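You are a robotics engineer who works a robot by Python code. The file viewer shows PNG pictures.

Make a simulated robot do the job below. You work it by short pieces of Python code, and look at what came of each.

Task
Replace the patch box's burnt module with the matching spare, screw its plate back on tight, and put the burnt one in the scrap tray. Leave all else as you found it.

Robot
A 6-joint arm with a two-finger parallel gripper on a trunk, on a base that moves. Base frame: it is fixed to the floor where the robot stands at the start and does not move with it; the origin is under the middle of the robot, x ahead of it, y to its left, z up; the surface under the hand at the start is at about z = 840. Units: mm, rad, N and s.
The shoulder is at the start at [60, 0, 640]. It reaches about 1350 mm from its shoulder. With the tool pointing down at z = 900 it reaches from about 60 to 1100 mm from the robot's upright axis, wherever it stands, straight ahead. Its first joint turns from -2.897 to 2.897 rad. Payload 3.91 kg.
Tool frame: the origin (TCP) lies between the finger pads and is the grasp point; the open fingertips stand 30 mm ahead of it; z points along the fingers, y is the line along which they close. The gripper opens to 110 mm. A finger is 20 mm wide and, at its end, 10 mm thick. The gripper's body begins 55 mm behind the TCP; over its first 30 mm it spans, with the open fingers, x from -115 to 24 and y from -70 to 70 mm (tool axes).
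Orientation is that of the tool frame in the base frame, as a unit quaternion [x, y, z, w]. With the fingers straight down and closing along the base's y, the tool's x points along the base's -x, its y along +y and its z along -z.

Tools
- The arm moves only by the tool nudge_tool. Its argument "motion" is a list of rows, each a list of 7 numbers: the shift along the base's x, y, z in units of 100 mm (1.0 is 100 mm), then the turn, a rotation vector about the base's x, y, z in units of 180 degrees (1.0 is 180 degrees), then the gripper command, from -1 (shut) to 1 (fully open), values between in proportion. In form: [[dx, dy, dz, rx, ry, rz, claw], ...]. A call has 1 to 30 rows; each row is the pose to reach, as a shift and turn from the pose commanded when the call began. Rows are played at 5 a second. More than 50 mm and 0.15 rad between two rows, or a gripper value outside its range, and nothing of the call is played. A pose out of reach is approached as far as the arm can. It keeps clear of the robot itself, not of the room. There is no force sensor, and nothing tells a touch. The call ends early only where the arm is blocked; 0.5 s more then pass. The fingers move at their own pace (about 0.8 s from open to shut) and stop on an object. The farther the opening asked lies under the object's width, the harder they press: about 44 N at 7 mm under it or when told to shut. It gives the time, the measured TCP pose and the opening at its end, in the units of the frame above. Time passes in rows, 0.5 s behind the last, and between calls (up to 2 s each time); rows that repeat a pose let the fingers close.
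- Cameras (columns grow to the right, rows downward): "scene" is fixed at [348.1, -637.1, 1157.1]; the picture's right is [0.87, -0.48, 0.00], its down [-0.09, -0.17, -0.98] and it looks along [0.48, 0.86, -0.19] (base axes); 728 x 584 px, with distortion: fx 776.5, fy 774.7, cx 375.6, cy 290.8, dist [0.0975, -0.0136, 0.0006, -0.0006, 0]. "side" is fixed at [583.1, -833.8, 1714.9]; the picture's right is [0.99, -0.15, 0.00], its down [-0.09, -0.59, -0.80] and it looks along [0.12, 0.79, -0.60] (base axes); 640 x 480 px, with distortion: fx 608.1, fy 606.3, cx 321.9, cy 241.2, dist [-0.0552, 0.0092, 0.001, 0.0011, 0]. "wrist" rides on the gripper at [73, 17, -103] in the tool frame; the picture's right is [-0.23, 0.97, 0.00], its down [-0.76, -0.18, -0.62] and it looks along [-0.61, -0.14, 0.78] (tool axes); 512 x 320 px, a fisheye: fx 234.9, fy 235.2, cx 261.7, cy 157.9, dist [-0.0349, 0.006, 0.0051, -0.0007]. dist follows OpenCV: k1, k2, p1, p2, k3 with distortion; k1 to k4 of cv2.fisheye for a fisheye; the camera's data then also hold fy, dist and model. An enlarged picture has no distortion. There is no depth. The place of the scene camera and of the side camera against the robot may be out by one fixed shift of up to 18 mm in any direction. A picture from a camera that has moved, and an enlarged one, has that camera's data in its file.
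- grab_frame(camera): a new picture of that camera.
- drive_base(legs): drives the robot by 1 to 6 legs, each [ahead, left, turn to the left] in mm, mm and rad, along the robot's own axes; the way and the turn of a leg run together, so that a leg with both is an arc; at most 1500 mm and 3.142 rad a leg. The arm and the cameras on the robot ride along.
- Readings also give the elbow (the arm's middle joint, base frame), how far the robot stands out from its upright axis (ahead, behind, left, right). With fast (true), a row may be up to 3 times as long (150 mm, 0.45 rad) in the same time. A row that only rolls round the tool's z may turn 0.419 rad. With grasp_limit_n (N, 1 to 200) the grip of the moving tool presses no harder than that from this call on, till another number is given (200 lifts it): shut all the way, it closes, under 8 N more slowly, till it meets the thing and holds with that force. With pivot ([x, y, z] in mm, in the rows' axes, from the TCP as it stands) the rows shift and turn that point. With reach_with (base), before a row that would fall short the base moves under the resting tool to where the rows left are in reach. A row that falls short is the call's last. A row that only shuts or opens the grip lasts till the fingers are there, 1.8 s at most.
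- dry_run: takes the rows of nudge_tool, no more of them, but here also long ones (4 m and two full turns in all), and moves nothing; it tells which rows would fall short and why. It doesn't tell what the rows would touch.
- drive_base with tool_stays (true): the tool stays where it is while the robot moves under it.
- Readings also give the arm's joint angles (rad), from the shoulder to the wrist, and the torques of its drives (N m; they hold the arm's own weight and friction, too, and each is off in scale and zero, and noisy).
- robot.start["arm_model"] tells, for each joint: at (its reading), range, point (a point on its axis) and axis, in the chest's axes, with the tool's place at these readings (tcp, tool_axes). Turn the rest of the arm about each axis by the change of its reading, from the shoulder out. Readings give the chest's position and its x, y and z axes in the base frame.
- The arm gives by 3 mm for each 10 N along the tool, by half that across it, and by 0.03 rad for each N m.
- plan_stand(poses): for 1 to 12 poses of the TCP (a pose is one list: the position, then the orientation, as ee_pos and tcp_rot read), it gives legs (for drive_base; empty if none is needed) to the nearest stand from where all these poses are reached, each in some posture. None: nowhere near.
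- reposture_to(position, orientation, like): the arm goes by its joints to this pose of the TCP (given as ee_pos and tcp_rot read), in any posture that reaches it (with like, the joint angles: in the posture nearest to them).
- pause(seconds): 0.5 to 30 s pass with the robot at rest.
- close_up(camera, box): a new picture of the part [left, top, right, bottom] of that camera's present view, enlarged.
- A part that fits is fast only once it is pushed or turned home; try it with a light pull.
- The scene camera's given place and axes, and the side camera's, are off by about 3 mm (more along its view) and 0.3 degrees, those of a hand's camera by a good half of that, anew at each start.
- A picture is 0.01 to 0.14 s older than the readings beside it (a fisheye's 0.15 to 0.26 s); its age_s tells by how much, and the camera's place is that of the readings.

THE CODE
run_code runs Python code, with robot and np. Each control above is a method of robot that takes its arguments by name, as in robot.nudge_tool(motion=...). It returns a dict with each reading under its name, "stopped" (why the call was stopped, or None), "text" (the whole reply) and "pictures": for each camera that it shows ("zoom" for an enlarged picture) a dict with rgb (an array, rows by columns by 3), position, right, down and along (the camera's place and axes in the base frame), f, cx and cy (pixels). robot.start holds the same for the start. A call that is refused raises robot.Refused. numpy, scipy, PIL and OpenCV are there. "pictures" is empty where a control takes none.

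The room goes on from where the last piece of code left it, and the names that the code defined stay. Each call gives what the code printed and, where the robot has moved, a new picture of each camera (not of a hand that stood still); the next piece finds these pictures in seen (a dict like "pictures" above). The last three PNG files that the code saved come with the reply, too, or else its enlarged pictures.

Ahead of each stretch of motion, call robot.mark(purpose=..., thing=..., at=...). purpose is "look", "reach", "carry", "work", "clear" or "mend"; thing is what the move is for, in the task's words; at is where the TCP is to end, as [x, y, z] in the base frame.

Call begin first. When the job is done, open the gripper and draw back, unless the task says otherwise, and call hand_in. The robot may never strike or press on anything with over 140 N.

Request:
begin()

```text
The code runs in /workdir/runs/start0.
time_s: 0.0
ee_pos: [586.5, -95.1, 1072.0]
tcp_rot: [0.0, 1.0, 0.0, 0.0]
gripper_width: 110.3
joint angles: [0.178, -0.105, 0.0, 1.679, -0.002, 1.564, -0.178]
joint torques: [0.06, -18.86, -1.05, -20.73, 0.06, -0.19, 0.13]
elbow: [43.6, 5.6, 1232.1]
robot x, y, heading: [0.1, -3.9, 0.002]
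stands out: [708.0, 305.0, 305.0, 305.0]
chest position: [61.7, 0.1, 638.9]
chest axes: [[1.0, 0.0, -0.0025], [0.0, 1.0, 0.0003], [0.0025, -0.0003, 1.0]]
at 0 s; pictures: scene, wrist, side
```

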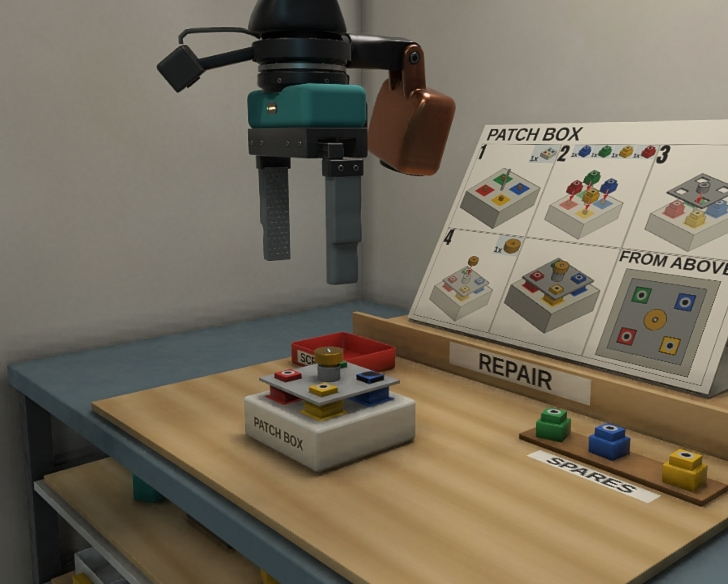

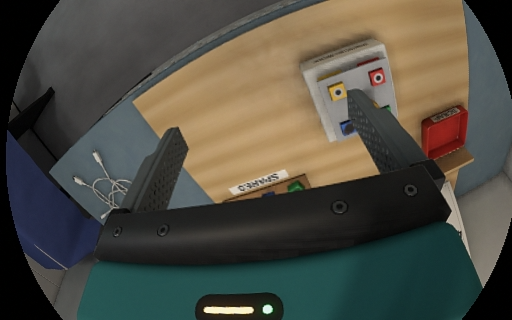

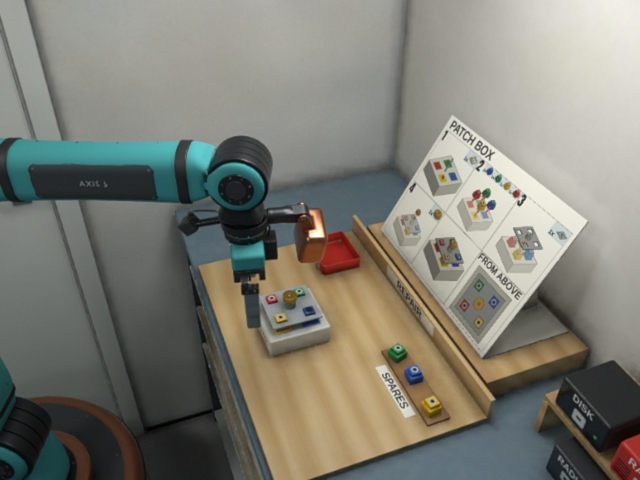

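```python
from PIL import Image
print(robot.start.keys())
print(robot.start['arm_model'])
for k,v in robot.start['pictures'].items():
    print(k,{a:b for a,b in v.items() if a!='rgb'})
def save(p,name): Image.fromarray(p['rgb']).save(name)
z1=robot.close_up(camera='scene',box=[230,320,430,480]); p1=z1['pictures']['zoom']; save(p1,'z1.png')
print({a:b for a,b in p1.items() if a!='rgb'},p1['rgb'].shape)
z2=robot.close_up(camera='scene',box=[410,110,728,400]); save(z2['pictures']['zoom'],'z2.png')
z3=robot.close_up(camera='side',box=[240,265,350,365]); save(z3['pictures']['zoom'],'z3.png')
```

```text
dict_keys(['stopped', 'text', 'time_s', 'ee_pos', 'tcp_rot', 'gripper_width', 'joint angles', 'joint torques', 'elbow', 'robot x, y, heading', 'stands out', 'chest position', 'chest axes', 'pictures', 'arm_model'])
{'at': [0.17802, -0.10489, 0.0, 1.67848, -0.00105, 1.56469, -0.1782], 'range': [[-2.86234, 2.86234], [-1.46608, 2.05949], [0.0, 0.0], [0.03491, 2.56563], [-2.86234, 2.86234], [-2.00713, 2.00713], [-3.00197, 3.00197]], 'point': [[-1.2, 0.1, -149.3], [-1.6, 0.2, 0.7], [-20.4, 3.5, 177.5], [-18.9, 3.2, 595.0], [153.4, -27.8, 641.2], [519.6, -93.7, 641.1], [520.0, -93.8, 571.2]], 'axis': [[0.0025, -0.0003, -1.0], [0.177, 0.9842, 0.0002], [0.0, 0.0, 0.0], [0.177, 0.9842, 0.0002], [0.9842, -0.177, -0.0002], [0.177, 0.9842, -0.0009], [0.0057, -0.0019, -1.0]], 'slides': [False, False, False, False, False, False, False], 'tcp': [520.8, -94.1, 436.2], 'tool_axes': [[-1.0, -0.0003, -0.0057], [-0.0002, 1.0, -0.0019], [0.0057, -0.0019, -1.0]]}
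scene {'position': array([ 348.1, -637.1, 1157.1]), 'right': array([ 0.8748, -0.4845,  0.    ]), 'down': array([-0.0944, -0.1705, -0.9808]), 'along': array([ 0.4752,  0.858 , -0.1949]), 'f': 776.5, 'cx': 375.6, 'cy': 290.8, 'fy': 774.7, 'dist': array([ 0.0975, -0.0136,  0.0006, -0.0006,  0.    ]), 'model': 'radial', 'age_s': 0.092}
wrist {'position': array([ 514.3,  -76.7, 1174.3]), 'right': array([ 2.269e-01,  9.739e-01, -7.000e-04]), 'down': array([ 0.762 , -0.177 ,  0.6229]), 'along': array([ 0.6065, -0.1418, -0.7823]), 'f': 234.9, 'cx': 261.7, 'cy': 157.9, 'fy': 235.2, 'dist': array([-0.0349,  0.006 ,  0.0051, -0.0007]), 'model': 'fisheye', 'age_s': 0.176}
side {'position': array([ 583.1, -833.8, 1714.9]), 'right': array([ 0.9884, -0.1519,  0.    ]), 'down': array([-0.0911, -0.5931, -0.7999]), 'along': array([ 0.1215,  0.7906, -0.6001]), 'f': 608.1, 'cx': 321.9, 'cy': 241.2, 'fy': 606.3, 'dist': array([-0.0552,  0.0092,  0.001 ,  0.0011,  0.    ]), 'model': 'radial', 'age_s': 0.049}
{'position': array([ 348.1, -637.1, 1157.1]), 'right': array([ 0.8748, -0.4845,  0.    ]), 'down': array([-0.0944, -0.1705, -0.9808]), 'along': array([ 0.4752,  0.858 , -0.1949]), 'f': 2833.8, 'cx': 529.4, 'cy': -106.5, 'age_s': 0.092} (581, 728, 3)
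at 0 s; pictures: z1.png, z2.png, z3.png
```

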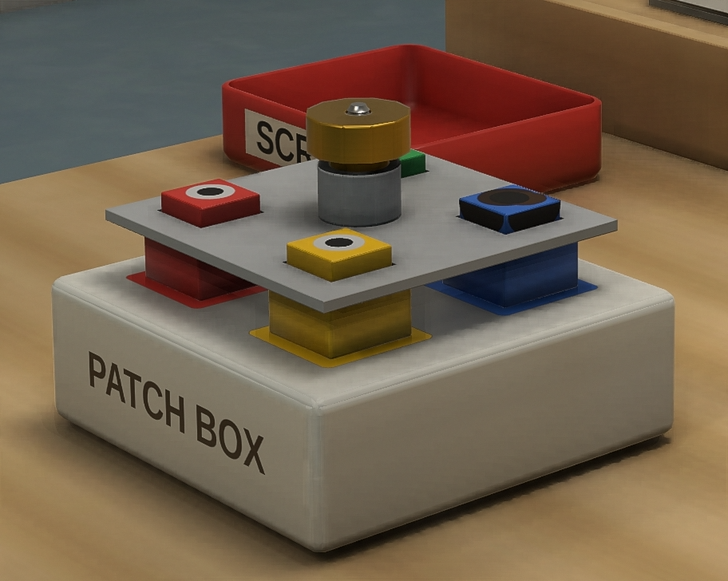

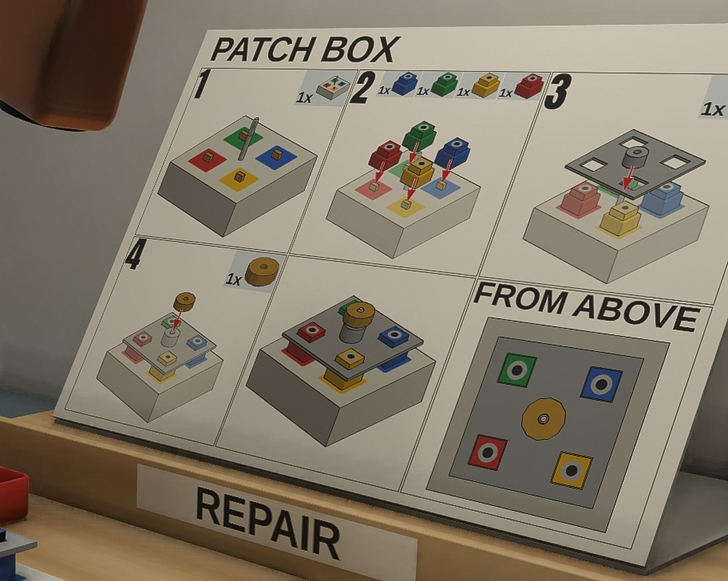

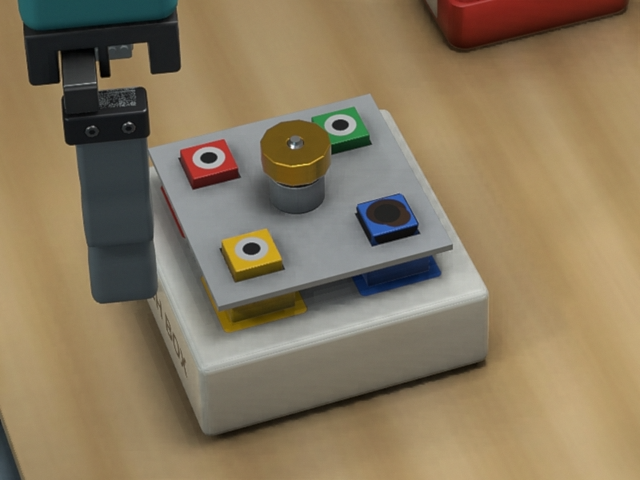

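```python
Z={}
def cu(cam,box,name):
    p=robot.close_up(camera=cam,box=box)['pictures']['zoom']; save(p,name+'.png'); Z[name]=p; return p
Z['z1']=p1; Z['z3']=z3['pictures']['zoom']
cu('scene',[510,385,728,525],'z4')
cu('side',[365,330,465,430],'z5')
cu('scene',[440,135,660,255],'z6')
```

```text
at 0 s; pictures: z4.png, z5.png, z6.png
```

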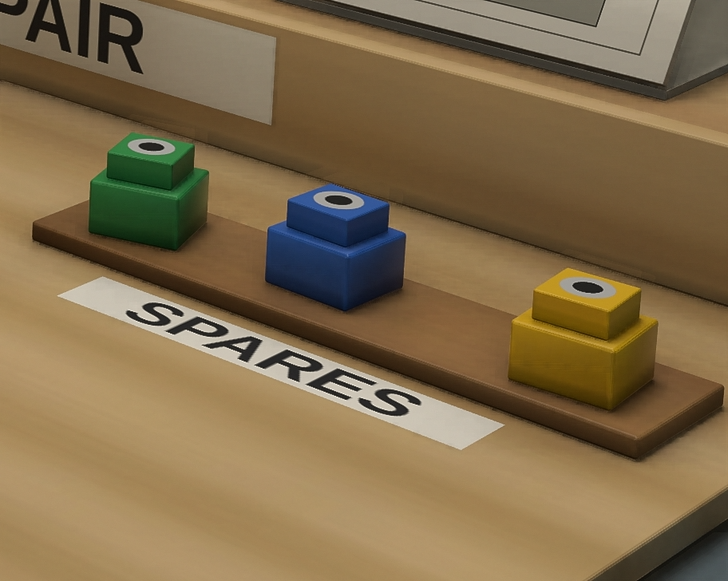

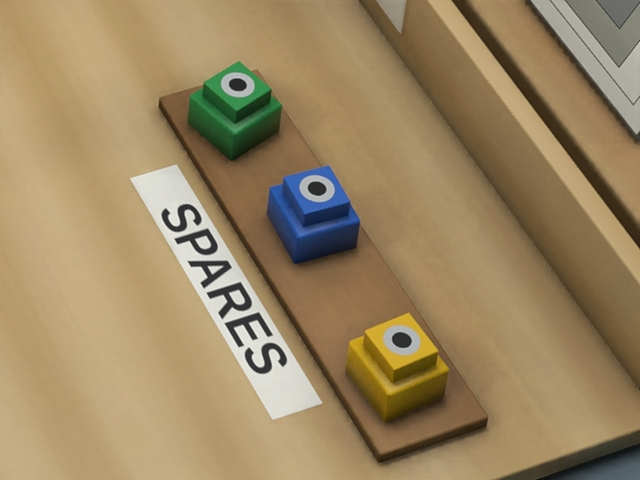

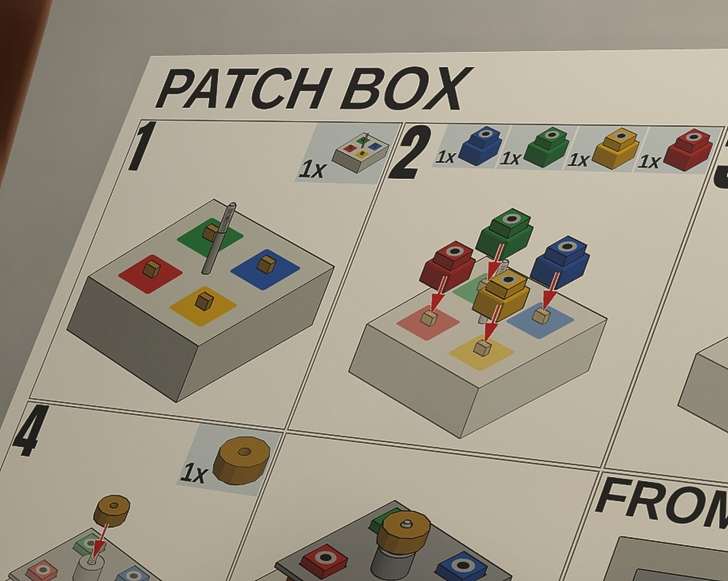

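```python
cu('scene',[280,330,400,426],'z7')
cu('wrist',[290,30,410,150],'z8')
cu('side',[410,110,590,360],'z9')
```

```text
at 0 s; pictures: z7.png, z8.png, z9.png
```

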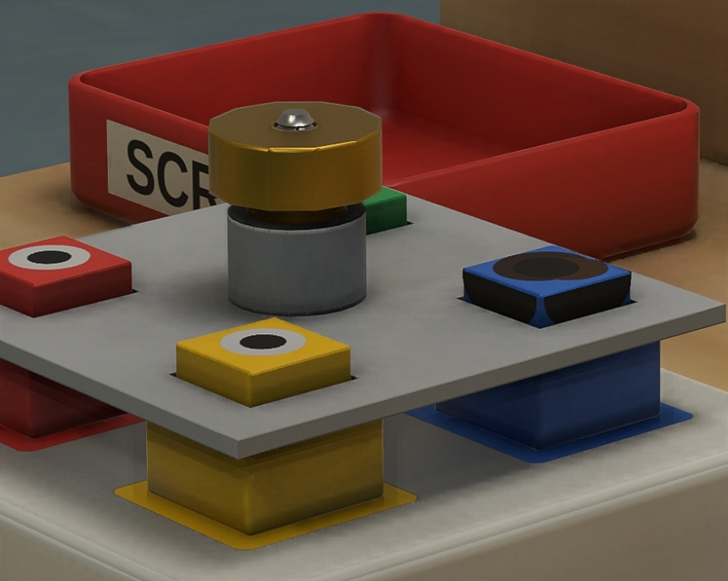

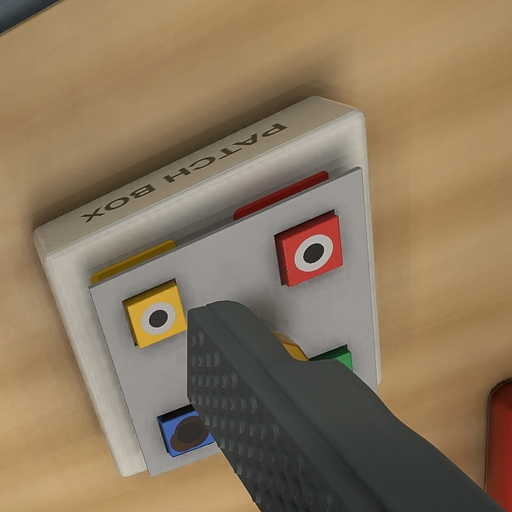

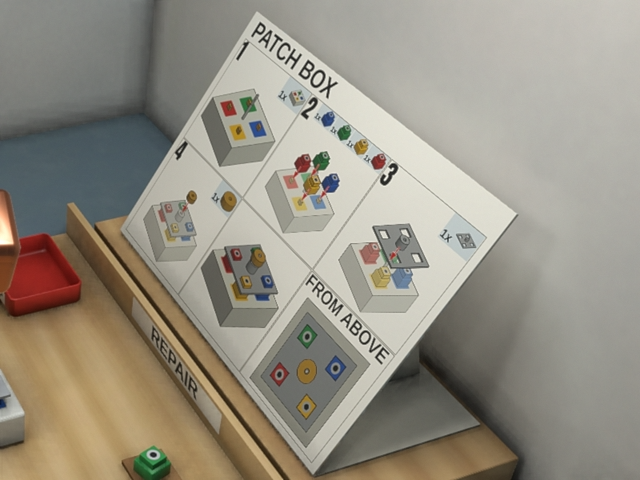

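```python
import cv2
from scipy.spatial.transform import Rotation as Rot
from scipy.optimize import least_squares
np.set_printoptions(precision=2,suppress=True,linewidth=150)
def ray(p,uv):
    u,v=uv
    fy=p.get('fy',p['f'])
    if p.get('dist') is not None and 'model' in p:
        K=np.array([[p['f'],0,p['cx']],[0,fy,p['cy']],[0,0,1]])
        pt=np.array([[[u,v]]],float)
        if p['model']=='fisheye': x,y=cv2.fisheye.undistortPoints(pt,K,np.array(p['dist']))[0,0]
        else: x,y=cv2.undistortPoints(pt,K,np.array(p['dist']))[0,0]
    else: x,y=(u-p['cx'])/p['f'],(v-p['cy'])/fy
    d=x*np.array(p['right'])+y*np.array(p['down'])+np.array(p['along'])
    return np.array(p['position'],float),d/np.linalg.norm(d)
def proj(p,X):
    X=np.atleast_2d(np.array(X,float))-p['position']
    c=np.c_[X@p['right'],X@p['down'],X@p['along']]
    fy=p.get('fy',p['f'])
    if p.get('dist') is not None and 'model' in p:
        K=np.array([[p['f'],0,p['cx']],[0,fy,p['cy']],[0,0,1]])
        if p['model']=='fisheye': r=cv2.fisheye.projectPoints(c[None],np.zeros(3),np.zeros(3),K,np.array(p['dist']))[0].reshape(-1,2)
        else: r=cv2.projectPoints(c,np.zeros(3),np.zeros(3),K,np.array(p['dist']))[0].reshape(-1,2)
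    else: r=np.c_[p['cx']+p['f']*c[:,0]/c[:,2],p['cy']+fy*c[:,1]/c[:,2]]
    return r if len(r)>1 else r[0]
def tri(*obs):
    A=np.zeros((3,3));b=np.zeros(3);rs=[]
    for p,uv in obs:
        o,d=ray(p,uv);M=np.eye(3)-np.outer(d,d);A+=M;b+=M@o;rs.append((o,M))
    X=np.linalg.solve(A,b)
    return X,np.array([np.linalg.norm(M@(X-o)) for o,M in rs])
def onz(p,uv,z):
    o,d=ray(p,uv);return o+d*(z-o[2])/d[2]
print({a:b for a,b in Z['z8'].items() if a!='rgb'})
P={'red':((210,191),(209,157),(314,252)),'yel':((339,242),(252,248),(158,318)),'blue':((509,197),(386,212),(189,431)),
'stud':((358,106),(295,141),None),'c_red':((106,209),(149,147),(358,167)),'c_yel':((325,302),(219,305),(90,287)),'c_blue':((618,221),(452,245),(150,475)),
'boxbot_y':((320,553),(207,436),None),'boxbot_b':((672,433),(487,364),None),'boxtop_y':((318,402),(201,371),(37,232))}
for k,(a,b,c) in P.items():
    X,e=tri((Z['z1'],a),(Z['z3'],b))
    print(k,X,e, None if c is None else onz(Z['z8'],c,X[2])-X)
for k,a,b in [('sg',(151,146),(238,84)),('sb',(339,200),(317,188)),('sy',(587,287),(401,340))]:
    print(k,tri((Z['z4'],a),(Z['z5'],b)))
cu('scene',[235,130,385,295],'g1');cu('side',[215,240,295,335],'g2');cu('wrist',[100,60,450,240],'g3')
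```

```text
{'position': array([ 514.3,  -76.7, 1174.3]), 'right': array([ 0.23,  0.97, -0.  ]), 'down': array([ 0.76, -0.18,  0.62]), 'along': array([ 0.61, -0.14, -0.78]), 'f': 689.5, 'cx': -83.5, 'cy': 523.8, 'age_s': 0.176}
red [619.77  27.96 936.3 ] [0.97 0.97] [-4.34  8.62  0.  ]
yel [631.62 -26.01 936.05] [1.01 1.01] [-4.51 11.34  0.  ]
blue [685.21 -15.11 936.76] [1.34 1.34] [-8.16 11.59  0.  ]
stud [652.35   5.45 960.41] [0.86 0.86] None
c_red [596.74  44.   930.49] [1.03 1.03] [-3.58  5.81  0.  ]
c_yel [616.79 -48.99 930.21] [1.26 1.26] [-4.04 12.47  0.  ]
c_blue [708.59 -31.39 931.17] [1.28 1.28] [-9.17 13.67  0.  ]
boxbot_y [608.39 -62.   873.28] [1.46 1.46] None
boxbot_b [720.83 -40.26 873.33] [0.68 0.68] None
boxtop_y [607.68 -64.28 911.92] [1.18 1.18] [-12.19  13.5    0.  ]
sg (array([ 835.58, -102.71,  901.52]), array([1.43, 1.43]))
sb (array([ 851.35, -157.51,  901.4 ]), array([1.66, 1.66]))
sy (array([ 861.41, -228.68,  901.38]), array([1.66, 1.66]))
at 0 s; pictures: g1.png, g2.png, g3.png
```

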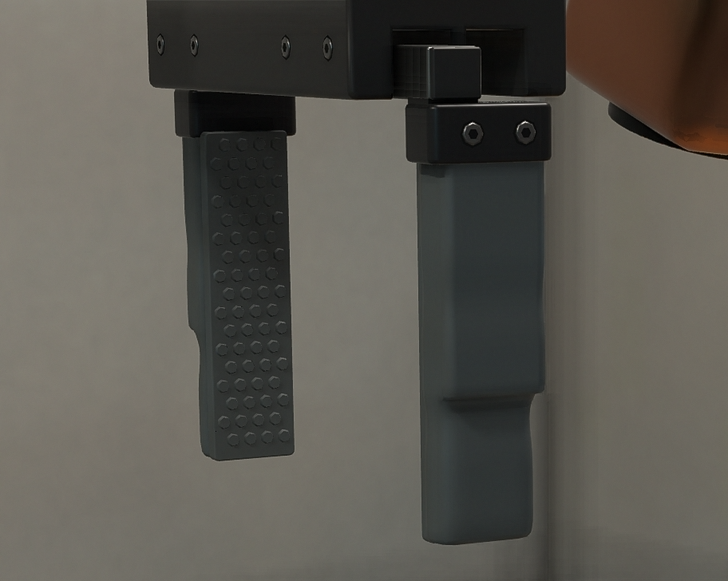

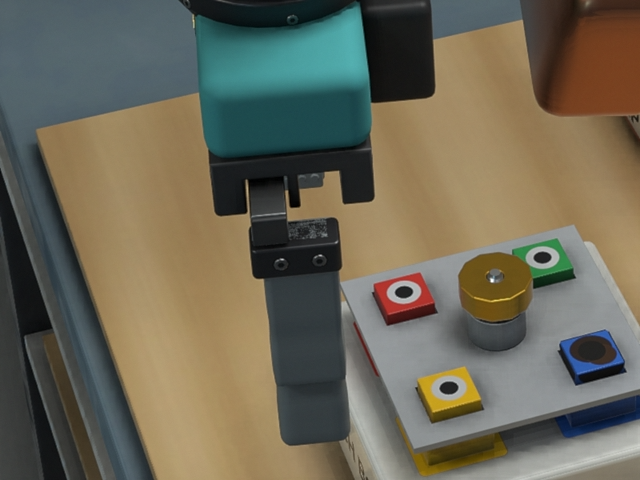

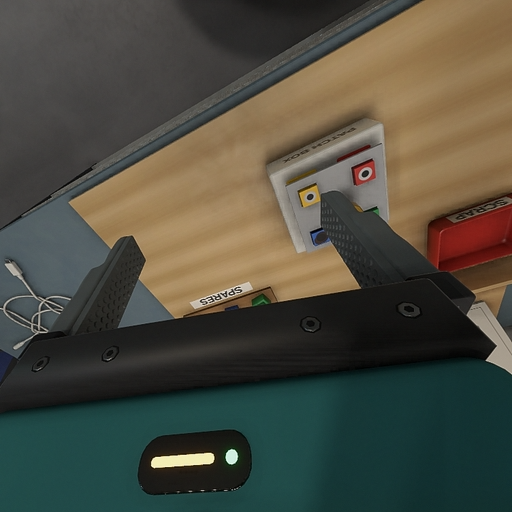

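```python
print(tri((Z['g1'],(489,542)),(Z['g2'],(316,442))), 'expect',[586.5,-160.2,1042])
print('screws',tri((Z['g1'],(473,133)),(Z['g2'],(281,264))),tri((Z['g1'],(525,132)),(Z['g2'],(319,260))))
def res(s):
    r=[]
    for k in ['red','yel','blue','c_red','c_yel','c_blue']:
        a,b,c=P[k];X,_=tri((Z['z1'],a),(Z['z3'],b))
        o,d=ray(Z['z8'],c);v=X+s-o;r+=list(v-d*(v@d))
    return np.array(r)
for dz in [-20,-15,-10,-5,0,5,10]:
    r=least_squares(lambda s:res(np.r_[s,dz]),[0,0]);print(dz,r.x,np.sqrt(2*r.cost/6))
for nm,uv,X in [('g1',(489,542),[586.5,-160.2,1042]),('g1',(255,458),[586.5,-40,1042]),('g2',(316,442),[586.5,-160.2,1042])]:
    o,d=ray(Z[nm],uv);v=np.array(X)-o;print(nm,v-d*(v@d),d)
```

```text
(array([ 582.09, -170.72, 1058.75]), array([0.95, 0.95])) expect [586.5, -160.2, 1042]
screws (array([ 576.63, -177.26, 1137.13]), array([0.44, 0.44])) (array([ 587.42, -177.26, 1137.14]), array([0.5, 0.5]))
-20 [ 4.46 17.13] 1.3018120725385327
-15 [ 2.02 15.56] 1.1076430003576665
-10 [-0.42 13.98] 1.5837287592651301
-5 [-2.85 12.4 ] 2.353441304186979
0 [-5.29 10.83] 3.2122173936754517
5 [-7.73  9.25] 4.104529281032923
10 [-10.17   7.67] 5.012498985150023
g1 [ -2.61  -1.57 -13.63] [ 0.44  0.88 -0.19]
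g1 [ -1.53  -1.75 -13.98] [ 0.37  0.92 -0.15]
g2 [ 5.14 -3.62 -3.68] [-0.    0.71 -0.7 ]
at 0 s; pictures: none, as the robot has not moved
```

```python
S0=np.array([3.2,13.0,-15.5])
cu('scene',[300,338,360,386],'n1');cu('side',[270,282,310,312],'n2');cu('side',[305,215,405,290],'t2')
sc=robot.start['pictures']['scene'];sd=robot.start['pictures']['side']
for k,a,b in [('boardTL',(484,124),(451,115)),('boardBL',(408,319),(381,229)),('boardBR',(711,396),(483,358)),('fenceL',(353,313),(353,216)),('woodL',(92,403),(199,266))]:
    X,e=tri((sc,a),(sd,b));print(k,X+S0,e)
```

```text
boardTL [1025.71  281.28 1158.41] [0.65 0.65]
boardBL [888.21 257.51 898.35] [1.89 1.89]
boardBR [ 976.1  -149.45  898.37] [2.5 2.5]
fenceL [834.74 315.83 900.58] [1.11 1.11]
woodL [476.89 242.92 854.18] [0.97 0.97]
at 0 s; pictures: n1.png, n2.png, t2.png
```

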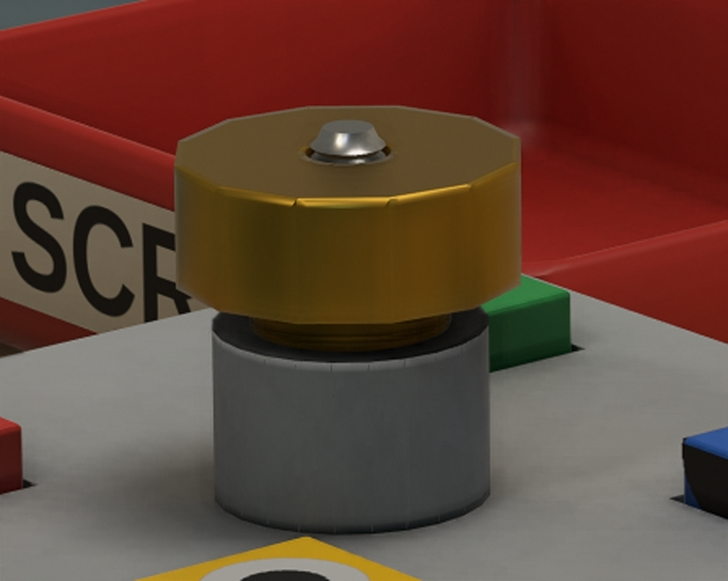

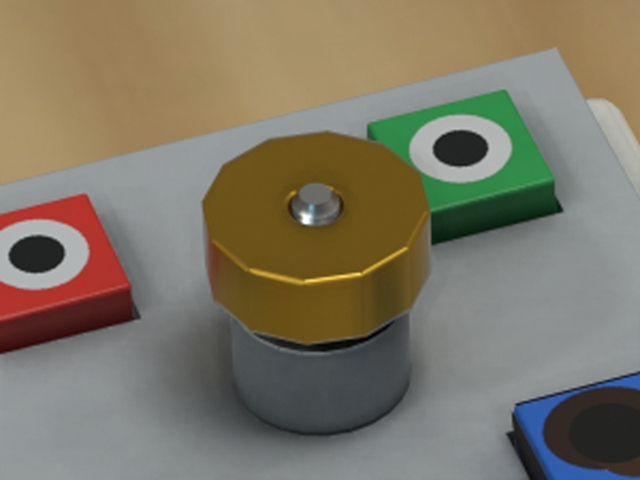

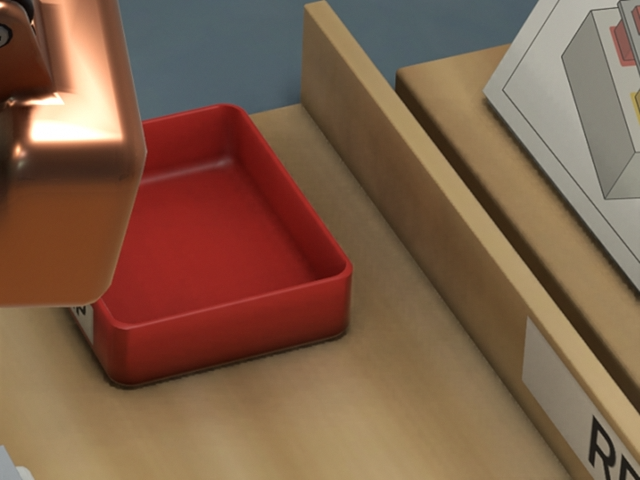

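```python
X,e=tri((Z['n1'],(348,126)),(Z['n2'],(316,192)));print('stud tip',X,X+S0,e)
C,e=tri((Z['n1'],(348,151)),(Z['n2'],(316,205)));print('nut top',C,C+S0,e)
for nm,pts in [('n1',[(218,187),(295,200),(392,199),(474,185),(518,162),(521,137),(475,116),(397,105),(305,106),(224,120),(177,141),(176,166)]),
               ('n2',[(211,240),(250,270),(304,282),(362,273),(408,247),(430,210),(419,172),(381,143),(328,131),(272,138),(225,165),(203,202)])]:
    Q=np.array([onz(Z[nm],p,C[2]) for p in pts]);c=Q.mean(0);d=Q-c
    print(nm,c,np.hypot(d[:,0],d[:,1]),np.degrees(np.arctan2(d[:,1],d[:,0]))%30)
# heights along the front generator
def zat(p,uv,cxy,r):
    o,d=ray(p,uv);h=np.hypot(*d[:2]);D=np.linalg.norm(np.array(cxy)-o[:2])-r
    return o[2]+d[2]*D/h
for nm,uv,r in [('nut top',(348,200),13.7),('nut bot',(350,323),13.7),('collar bot',(350,352),8),('hub top',(352,363),11),('hub bot',(352,533),11)]:
    print(nm,zat(Z['n1'],uv,C[:2],r)+S0[2])
dist=(C-Z['n1']['position'])@Z['n1']['along'];print('hub dia',(489-213)*dist/Z['n1']['f'],'stud',(385-312)*dist/Z['n1']['f'],'collar',(450-252)*dist/Z['n1']['f'])
for k,a,b in [('trayFL',None,(118,326)),('trayFR',None,(350,270)),('trayBR',None,(232,103))]: pass
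print(tri((Z['z1'],(601,100)),(Z['t2'],(351,267)))[0]+S0, tri((Z['z1'],(410,45)),(Z['t2'],(234,104)))[0]+S0)
```

```text
stud tip [652.78   6.43 960.73] [655.98  19.43 945.23] [1.01 1.01]
nut top [652.71   6.31 958.74] [655.91  19.31 943.24] [1.01 1.01]
n1 [652.61   4.11 958.74] [13.8  14.11 14.1  14.04 13.75 14.01 14.07 14.04 14.03 13.85 13.91 13.74] [18.08 17.78 18.31 18.21 18.39 18.57 18.76 18.24 18.41 19.27 18.32 18.61]
n2 [652.02   7.22 958.74] [13.81 13.67 13.62 13.42 13.54 13.8  13.65 13.58 13.6  13.63 13.55 13.71] [17.66 18.33 17.59 17.83 18.19 18.06 17.77 18.17 17.58 16.88 18.33 18.46]
nut top 942.64586702645
nut bot 932.8156776273368
collar bot 928.767544977529
hub top 928.7858087659122
hub bot 915.0406277060927
hub dia 21.612935483310846 stud 5.716464819861202 collar 15.504931977157781
[824.74 183.06 884.64] [802.17 282.63 884.31]
at 0 s; pictures: none, as the robot has not moved
```

```python
cmd={'p':np.array(robot.start['ee_pos'],float),'R':Rot.from_quat(robot.start['tcp_rot']),'yaw':0.0,'w':110.0}
LOG=[]
def claw(w): return float(np.clip(w/55.0-1,-1,1))
def rows_from(ps,yaws,ws):
    return [[*((np.array(p)-cmd['p'])/100).tolist(),0.0,0.0,float((y-cmd['yaw'])/np.pi),claw(w)] for p,y,w in zip(ps,yaws,ws)]
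def state(r):
    R=Rot.from_quat(r['tcp_rot']);M=R.as_matrix()
    yaw=np.degrees(np.arctan2(-M[0,1],M[1,1]))
    print('t',r['time_s'],'stop',r['stopped'],'pos',r['ee_pos'],'cmd',cmd['p'],'yaw %.2f cmd %.2f'%(yaw,np.degrees(cmd['yaw'])),'zaxis',np.round(M[:,2]*1000,1),'w',r['gripper_width'])
    print('  q',r['joint angles'],'tau',r['joint torques'])
def play(ps,yaws,ws,**kw):
    global last
    rows=rows_from(ps,yaws,ws)
    r=robot.nudge_tool(motion=rows,**kw);last=r
    cmd['p']=np.array(ps[-1],float);cmd['yaw']=float(yaws[-1]);cmd['w']=float(ws[-1])
    LOG.append(r);state(r)
    if r['stopped']: print(r['text'])
    return r
def prof(n,ramp=2):
    v=np.array([min(1,(i+1)/(ramp+1),(n-i)/(ramp+1)) for i in range(n)],float)
    return np.cumsum(v)/v.sum()
def line(p,yaw=None,w=None,step=35,astep=0.145,ramp=2,n=None):
    p=np.array(p,float);yaw=cmd['yaw'] if yaw is None else yaw;w=cmd['w'] if w is None else w
    if n is None:
        n=1
        while True:
            s=np.diff(np.r_[0,prof(n,ramp)]).max()
            if s*np.linalg.norm(p-cmd['p'])<=step and s*abs(yaw-cmd['yaw'])<=astep: break
            n+=1
    s=prof(n,ramp)
    return [cmd['p']+t*(p-cmd['p']) for t in s],[cmd['yaw']+t*(yaw-cmd['yaw']) for t in s],[cmd['w']+t*(w-cmd['w']) for t in s]
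rad=np.radians
a=line([655.9,19.4,990],rad(-147),48)
print(len(a[0]));print(robot.dry_run(motion=rows_from(*a))['text'])
```

```text
20
every row is in reach
at 0 s; pictures: scene, wrist, side
```

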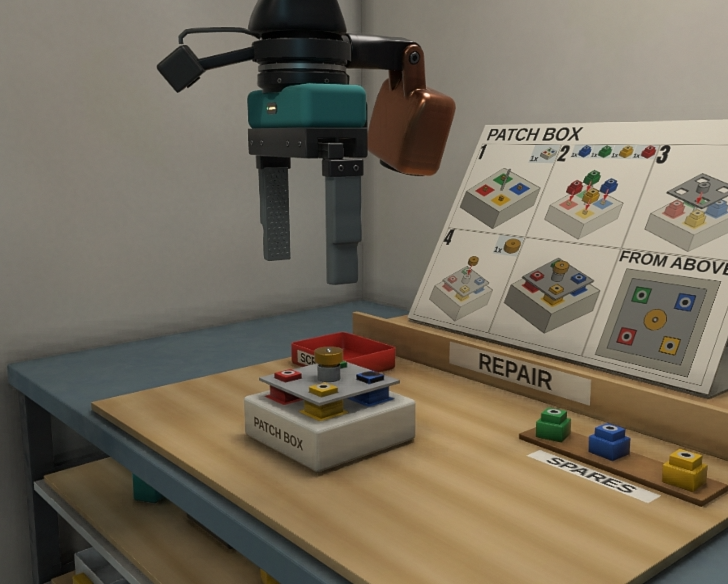

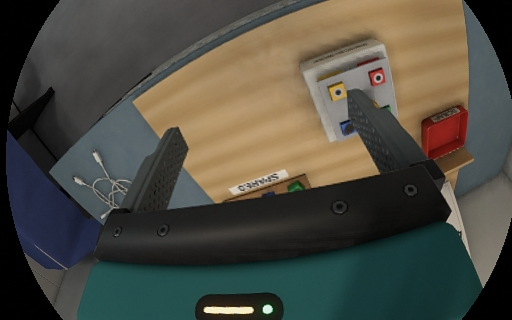

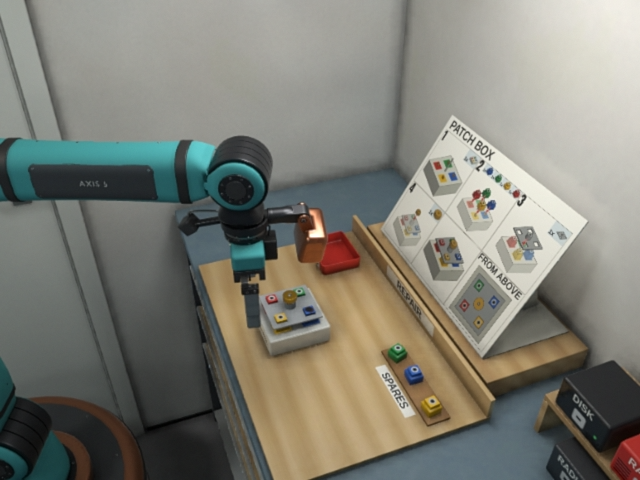

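```python
cu('scene',[345,360,405,408],'b1');cu('side',[290,297,330,327],'b2');cu('scene',[580,415,640,463],'s1');cu('side',[394,360,434,390],'s2')
robot.mark(purpose='reach',thing='thumb nut of the plate',at=[655.9,19.4,961])
r=play(*a)
cu('scene',[270,290,390,386],'h1');cu('side',[250,245,330,305],'h2');cu('wrist',[190,60,330,200],'h3')
```

```text
t 5.4 stop None pos [654.2, 19.9, 991.4] cmd [655.9  19.4 990. ] yaw -146.90 cmd -147.00 zaxis [   -3.1     3.3 -1000. ] w 48.2
  q [-0.031, -0.005, 0.0, 1.723, 0.005, 1.424, 2.595] tau [1.22, -24.08, -1.03, -21.51, -0.12, 0.11, -0.01]
at 5 s; pictures: scene, wrist, side, h1.png, h2.png, h3.png
```

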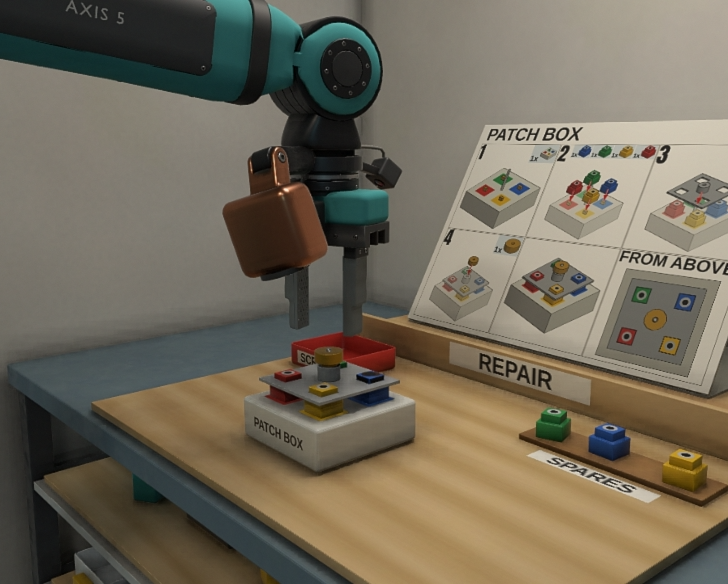

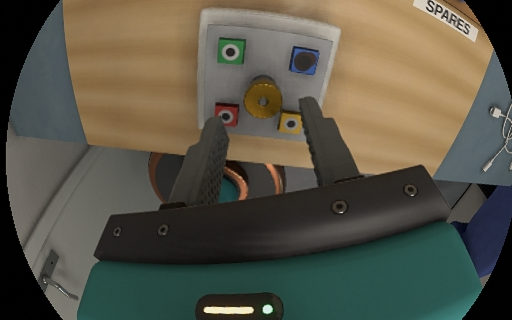

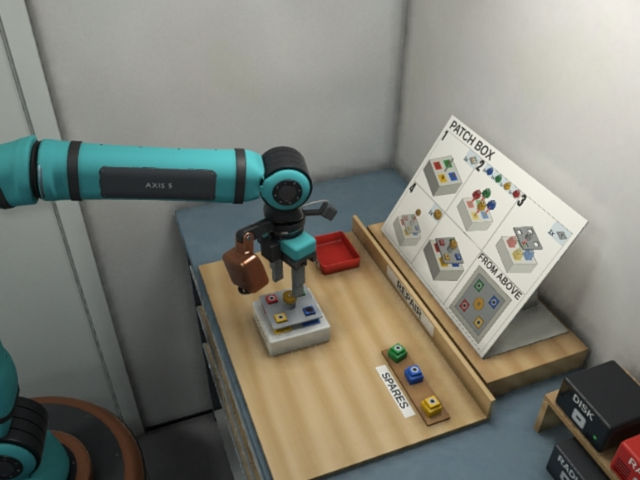

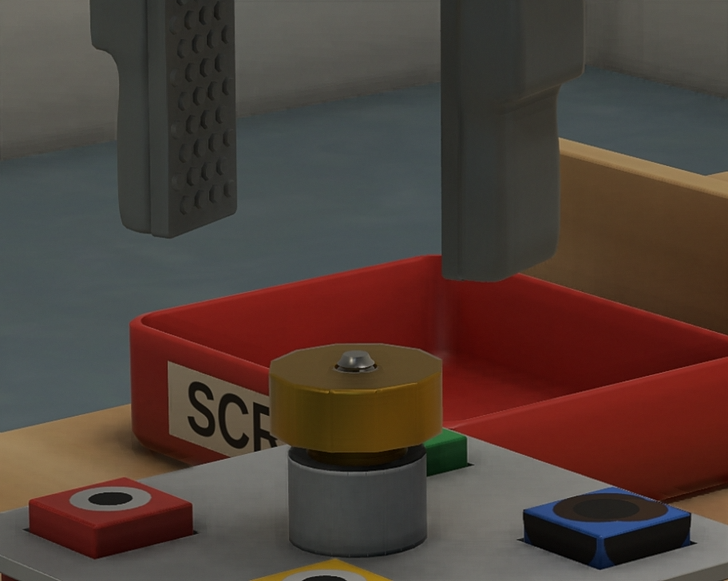

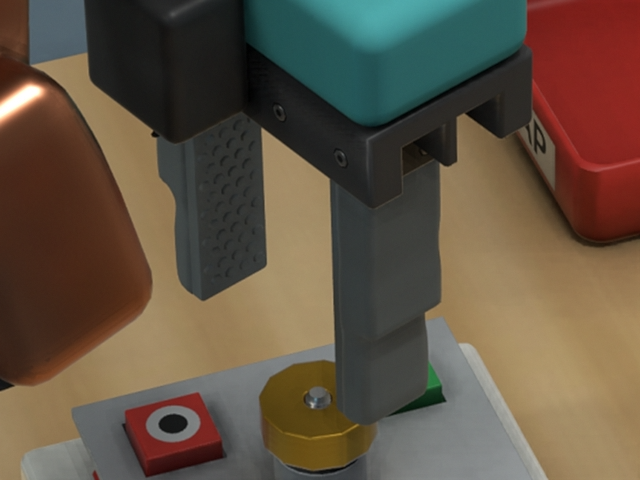

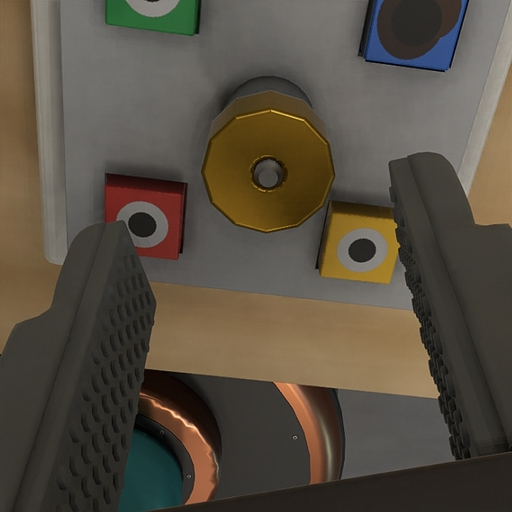

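```python
def tool(r,pts):
    return np.array(r['ee_pos'])+Rot.from_quat(r['tcp_rot']).apply(np.array(pts,float))
w=r['gripper_width']/2
for nm,t,a_,b_,c_ in [('L-x',(-10,-w,30),(170,238),(204,300),(156,305)),('L+x',(10,-w,30),(237,212),(266,266),(124,222)),('R-x',(-10,w,30),(443,279),(337,411),None)]:
    X,e=tri((Z['h1'],a_),(Z['h2'],b_));T=tool(r,t);print(nm,T-X,e,proj(Z['h3'],T),c_)
print(proj(Z['h3'],tool(r,(10,w,30))),(390,162))
print('nut by wrist',onz(Z['h3'],(268,172),943.2),onz(Z['h3'],(268,176),945.2))
for k,uv in [('red',(142,224)),('yel',(362,249))]:
    a_,b_,c_=P[k];X,_=tri((Z['z1'],a_),(Z['z3'],b_));Y,e=tri((Z['h3'],uv),(Z['z8'],c_));print(k,X+S0,Y,e,Y-X)
cu('wrist',[195,10,345,160],'h4')
cu('scene',[280,300,370,372],'h5');cu('side',[266,266,316,304],'h6')
```

```text
L-x [  4.2   12.98 -17.38] [0.89 0.89] [165.98 302.17] (156, 305)
L+x [  5.47  14.62 -17.81] [1.02 1.02] [133.99 217.23] (124, 222)
R-x [  4.35  15.27 -17.46] [0.98 0.98] [399.61 255.8 ] None
[386.21 162.7 ] (390, 162)
nut by wrist [658.77  21.9  943.2 ] [658.81  21.92 945.2 ]
red [622.97  40.96 920.8 ] [623.3   44.03 918.57] [1.02 1.02] [  3.54  16.06 -17.73]
yel [634.82 -13.01 920.55] [635.88 -11.18 918.83] [1.18 1.18] [  4.26  14.82 -17.22]
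at 5 s; pictures: h4.png, h5.png, h6.png
```

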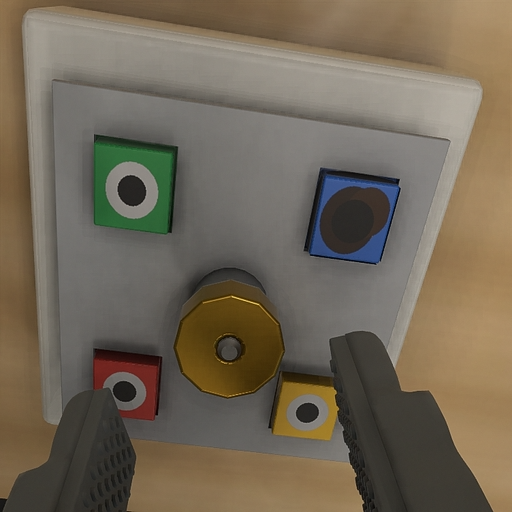

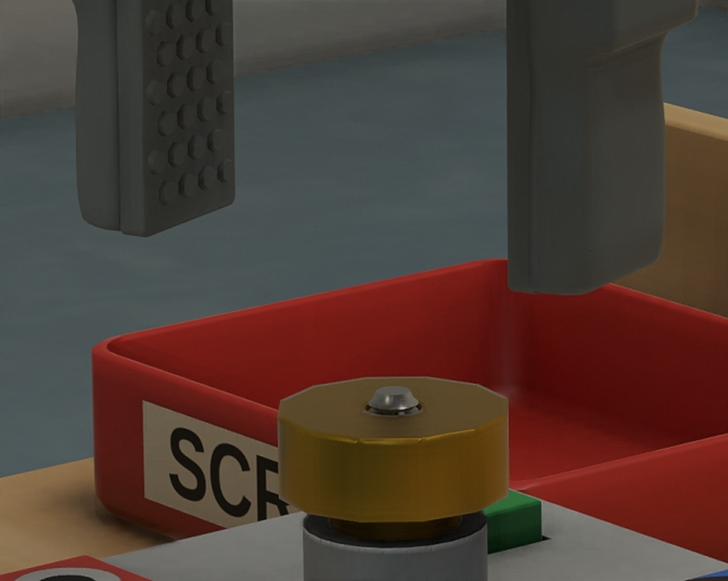

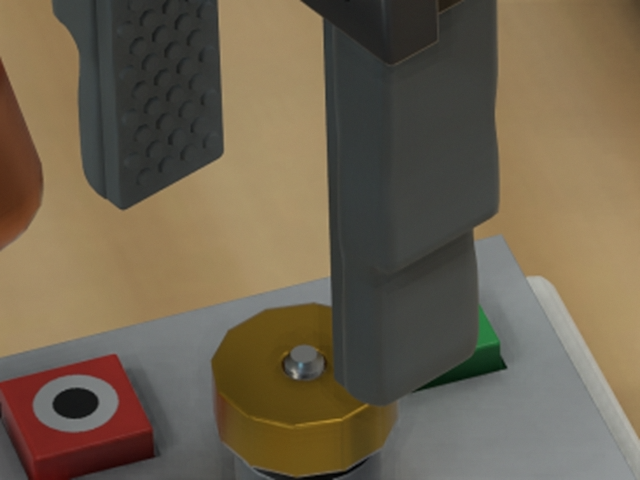

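```python
def camname(p):
    for k in('scene','side'):
        if np.linalg.norm(p['position']-robot.start['pictures'][k]['position'])<1: return k
    return 'wrist'
def corr(p,x=None):
    x=CAL if x is None else x
    k=camname(p);q=dict(p);B=np.array([p['right'],p['down'],p['along']],float).T
    if k=='wrist': dp=B@x[15:18];dr=x[18:21]
    elif k=='scene': dp=x[0:3]+x[3:6];dr=x[6:9]
    else: dp=x[0:3]+x[9:12];dr=x[12:15]
    B=B@Rot.from_rotvec(dr/1000).as_matrix()
    q['position']=p['position']+dp;q['right'],q['down'],q['along']=B.T
    return q
OBS={ # point -> [(pic,uv)]
'red':[('z1',(210,191)),('z3',(209,157)),('z8',(314,252)),('h1',(110,498)),('h2',(172,423)),('h3',(142,224)),('h4',(124,391)),('h6',(75,403)),('n2',(37,254))],
'yel':[('z1',(339,242)),('z3',(252,248)),('z8',(158,318)),('h3',(362,249)),('h4',(307,412)),('z7',(263,341)),('g2',(449,387))],
'grn':[('z3',(340,125)),('n2',(460,148)),('h4',(132,190)),('g2',(542,257))],
'tip':[('n1',(348,126)),('n2',(316,192)),('h3',(268,177)),('h4',(229,352)),('h5',(394,391)),('h6',(304,354))],
'c_red':[('z1',(106,209)),('z3',(149,147)),('z8',(358,167)),('h2',(72,408))],
'c_yel':[('z1',(325,302)),('z3',(219,305)),('z8',(90,287)),('z7',(238,441))],
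'c_blue':[('z1',(618,221)),('z3',(452,245)),('z8',(150,475)),('h4',(449,140)),('z7',(725,305))],
'c_grn':[('z3',(370,94)),('n2',(556,47)),('h4',(53,81)),('h6',(502,236))],
'sg':[('z4',(151,146)),('z5',(238,84))],'sb':[('z4',(339,200)),('z5',(317,188))],'sy':[('z4',(587,287)),('z5',(401,340))],
}
r0=robot.start;r1=r
# finger pad corners: (reading, sx, sy, pic, uv)
FO=[(r1,-1,-1,'h5',(146,237)),(r1,1,-1,'h5',(234,203)),(r1,-1,-1,'h6',(123,210)),(r1,1,-1,'h6',(223,154)),(r1,-1,1,'h5',(509,291)),(r1,-1,1,'h6',(334,391)),
(r1,-1,-1,'h3',(156,305)),(r1,1,-1,'h3',(124,222)),(r1,1,1,'h3',(390,162)),(r0,1,1,'g1',(216,460)),(r0,-1,1,'g1',(294,455))]
def BA(verbose=True):
    global CAL,PTS,FP
    names=list(OBS);reads=[]
    for f in FO:
        if not any(f[0] is q for q in reads): reads.append(f[0])
    X0=[tri(*[(corr(Z[n],CAL),uv) for n,uv in OBS[k]])[0] for k in names]
    def unpack(v): return v[:21],v[21:24],v[24:24+3*len(reads)].reshape(-1,3),v[24+3*len(reads):].reshape(-1,3)
    def f(v,show=False):
        x,fp,dr,X=unpack(v);out=[];cache={}
        def cp(n):
            if n not in cache: cache[n]=corr(Z[n],x)
            return cache[n]
        def add(n,Xw,uv,sig,lab):
            p=cp(n);dep=(Xw-p['position'])@p['along'];e=(proj(p,Xw)-uv)*dep/p['f']
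            s=np.hypot(sig,1.0*dep/p['f'])
            if camname(Z[n])=='wrist' and lab!='finger': s=np.hypot(s,0.3)
            out.extend(e/s)
            if show: print(lab,n,e)
        for k,Xw in zip(names,X):
            for n,uv in OBS[k]: add(n,Xw,uv,0.1,k)
        for rr,sx,sy,n,uv in FO:
            i=[j for j,q in enumerate(reads) if q is rr][0]
            T=tool(rr,(sx*(10+fp[0]),sy*(rr['gripper_width']/2+fp[1]),30+fp[2]))
            if camname(Z[n])!='wrist': T=T+dr[i]
            add(n,T,uv,0.25,'finger')
        out+=list(x[0:3]/12)+list(x[3:6]/2.5)+list(x[6:9]/4)+list(x[9:12]/2.5)+list(x[12:15]/4)+list(x[15:18]/1.3)+list(x[18:21]/2.5)+list(fp/0.7)+list(dr.ravel()/0.4)
        return np.array(out)
    s=least_squares(f,np.r_[CAL,np.zeros(3+3*len(reads)),np.ravel(X0)])
    CAL,FP,dr,X=unpack(s.x);PTS=dict(zip(names,X))
    if verbose: f(s.x,True)
    print('cost',s.cost,'n',len(s.fun));print(CAL.reshape(-1,3),FP,dr)
    for k in names: print(k,PTS[k])
CAL=np.r_[4.5,14.5,-17.4,np.zeros(18)]
BA()
```

```text
red z1 [-0.    0.13]
red z3 [-0.11  0.11]
red z8 [-0.57  0.05]
red h1 [-0.03  0.1 ]
red h2 [ 0.24 -0.03]
red h3 [0.02 0.07]
red h4 [0.13 0.05]
red h6 [ 0.03 -0.06]
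red n2 [-0.08 -0.13]
yel z1 [ 0.05 -0.02]
yel z3 [-0.18  0.04]
yel z8 [-0.26 -0.06]
yel h3 [-0.24  0.  ]
yel h4 [-0.11 -0.08]
yel z7 [ 0.05 -0.04]
yel g2 [-0.03  0.09]
grn z3 [ 0.09 -0.11]
grn n2 [0.   0.01]
grn h4 [-0.14  0.17]
grn g2 [0.13 0.12]
tip n1 [ 0.04 -0.  ]
tip n2 [-0.    0.14]
tip h3 [-0.18  0.02]
tip h4 [-0.13 -0.03]
tip h5 [-0.05 -0.07]
tip h6 [ 0.02 -0.06]
c_red z1 [ 0.05 -0.07]
c_red z3 [-0.26  0.55]
c_red z8 [0.43 0.26]
c_red h2 [ 0.01 -0.02]
c_yel z1 [-0.22  0.05]
c_yel z3 [0.07 0.1 ]
c_yel z8 [0.01 0.49]
c_yel z7 [ 0.03 -0.01]
c_blue z1 [-0.22 -0.07]
c_blue z3 [ 0.13 -0.21]
c_blue z8 [-0.27  0.34]
c_blue h4 [ 0.09 -0.02]
c_blue z7 [0.02 0.08]
c_grn z3 [ 0.09 -0.12]
c_grn n2 [0.09 0.15]
c_grn h4 [-0.01  0.01]
c_grn h6 [-0.13 -0.17]
sg z4 [0.01 0.01]
sg z5 [-0.01 -0.02]
sb z4 [-0.08 -0.05]
sb z5 [0.1  0.14]
sy z4 [-0.01 -0.01]
sy z5 [0.01 0.02]
finger h5 [-0.23  0.12]
finger h5 [ 0.05 -0.05]
finger h6 [-0.34  0.42]
finger h6 [0.01 0.35]
finger h5 [ 0.35 -0.03]
finger h6 [ 0.18 -0.89]
finger h3 [ 0.26 -0.21]
finger h3 [ 0.09 -0.32]
finger h3 [ 0.31 -0.06]
finger g1 [-0.01  0.15]
finger g1 [ 0.16 -0.22]
cost 31.613866020298744 n 150
[[  7.08  14.24 -12.13]
 [  0.63   1.7   -1.7 ]
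 [ -4.12  -4.15   0.86]
 [ -0.32  -1.09   1.18]
 [ -3.33  -1.43  -3.74]
 [  0.9   -0.76   3.19]
 [ -3.83  -3.49   2.58]] [-0.34  0.8  -0.89] [[-0.05 -0.02 -0.1 ]
 [-0.19  0.06 -0.09]]
red [624.16  42.23 919.63]
yel [636.17 -11.8  919.68]
grn [678.45  54.09 919.45]
tip [657.46  21.18 943.97]
c_red [600.74  56.74 914.5 ]
c_yel [621.45 -34.66 913.72]
c_blue [713.9  -15.14 913.8 ]
c_grn [693.58  77.22 914.15]
sg [842.18 -85.37 883.24]
sb [ 858.41 -140.18  883.06]
sy [ 868.92 -211.46  883.08]
at 5 s; pictures: none, as the robot has not moved
```

```python
STUD=np.array([657.4,21.2])
a=line([658.2,21.0,959.8],w=42,step=12)
r=play(*a)
cu('scene',[280,315,380,395],'k1');cu('side',[262,272,322,317],'k2');cu('wrist',[200,60,330,190],'k3')
```

```text
t 6.8 stop None pos [657.8, 22.3, 961.0] cmd [658.2  21.  959.8] yaw -146.90 cmd -147.00 zaxis [   -5.5     4.6 -1000. ] w 41.9
  q [-0.035, 0.005, 0.0, 1.765, 0.005, 1.372, 2.599] tau [0.16, -25.4, -1.21, -19.99, -0.21, 0.01, 0.24]
at 7 s; pictures: scene, wrist, side, k1.png, k2.png, k3.png
```

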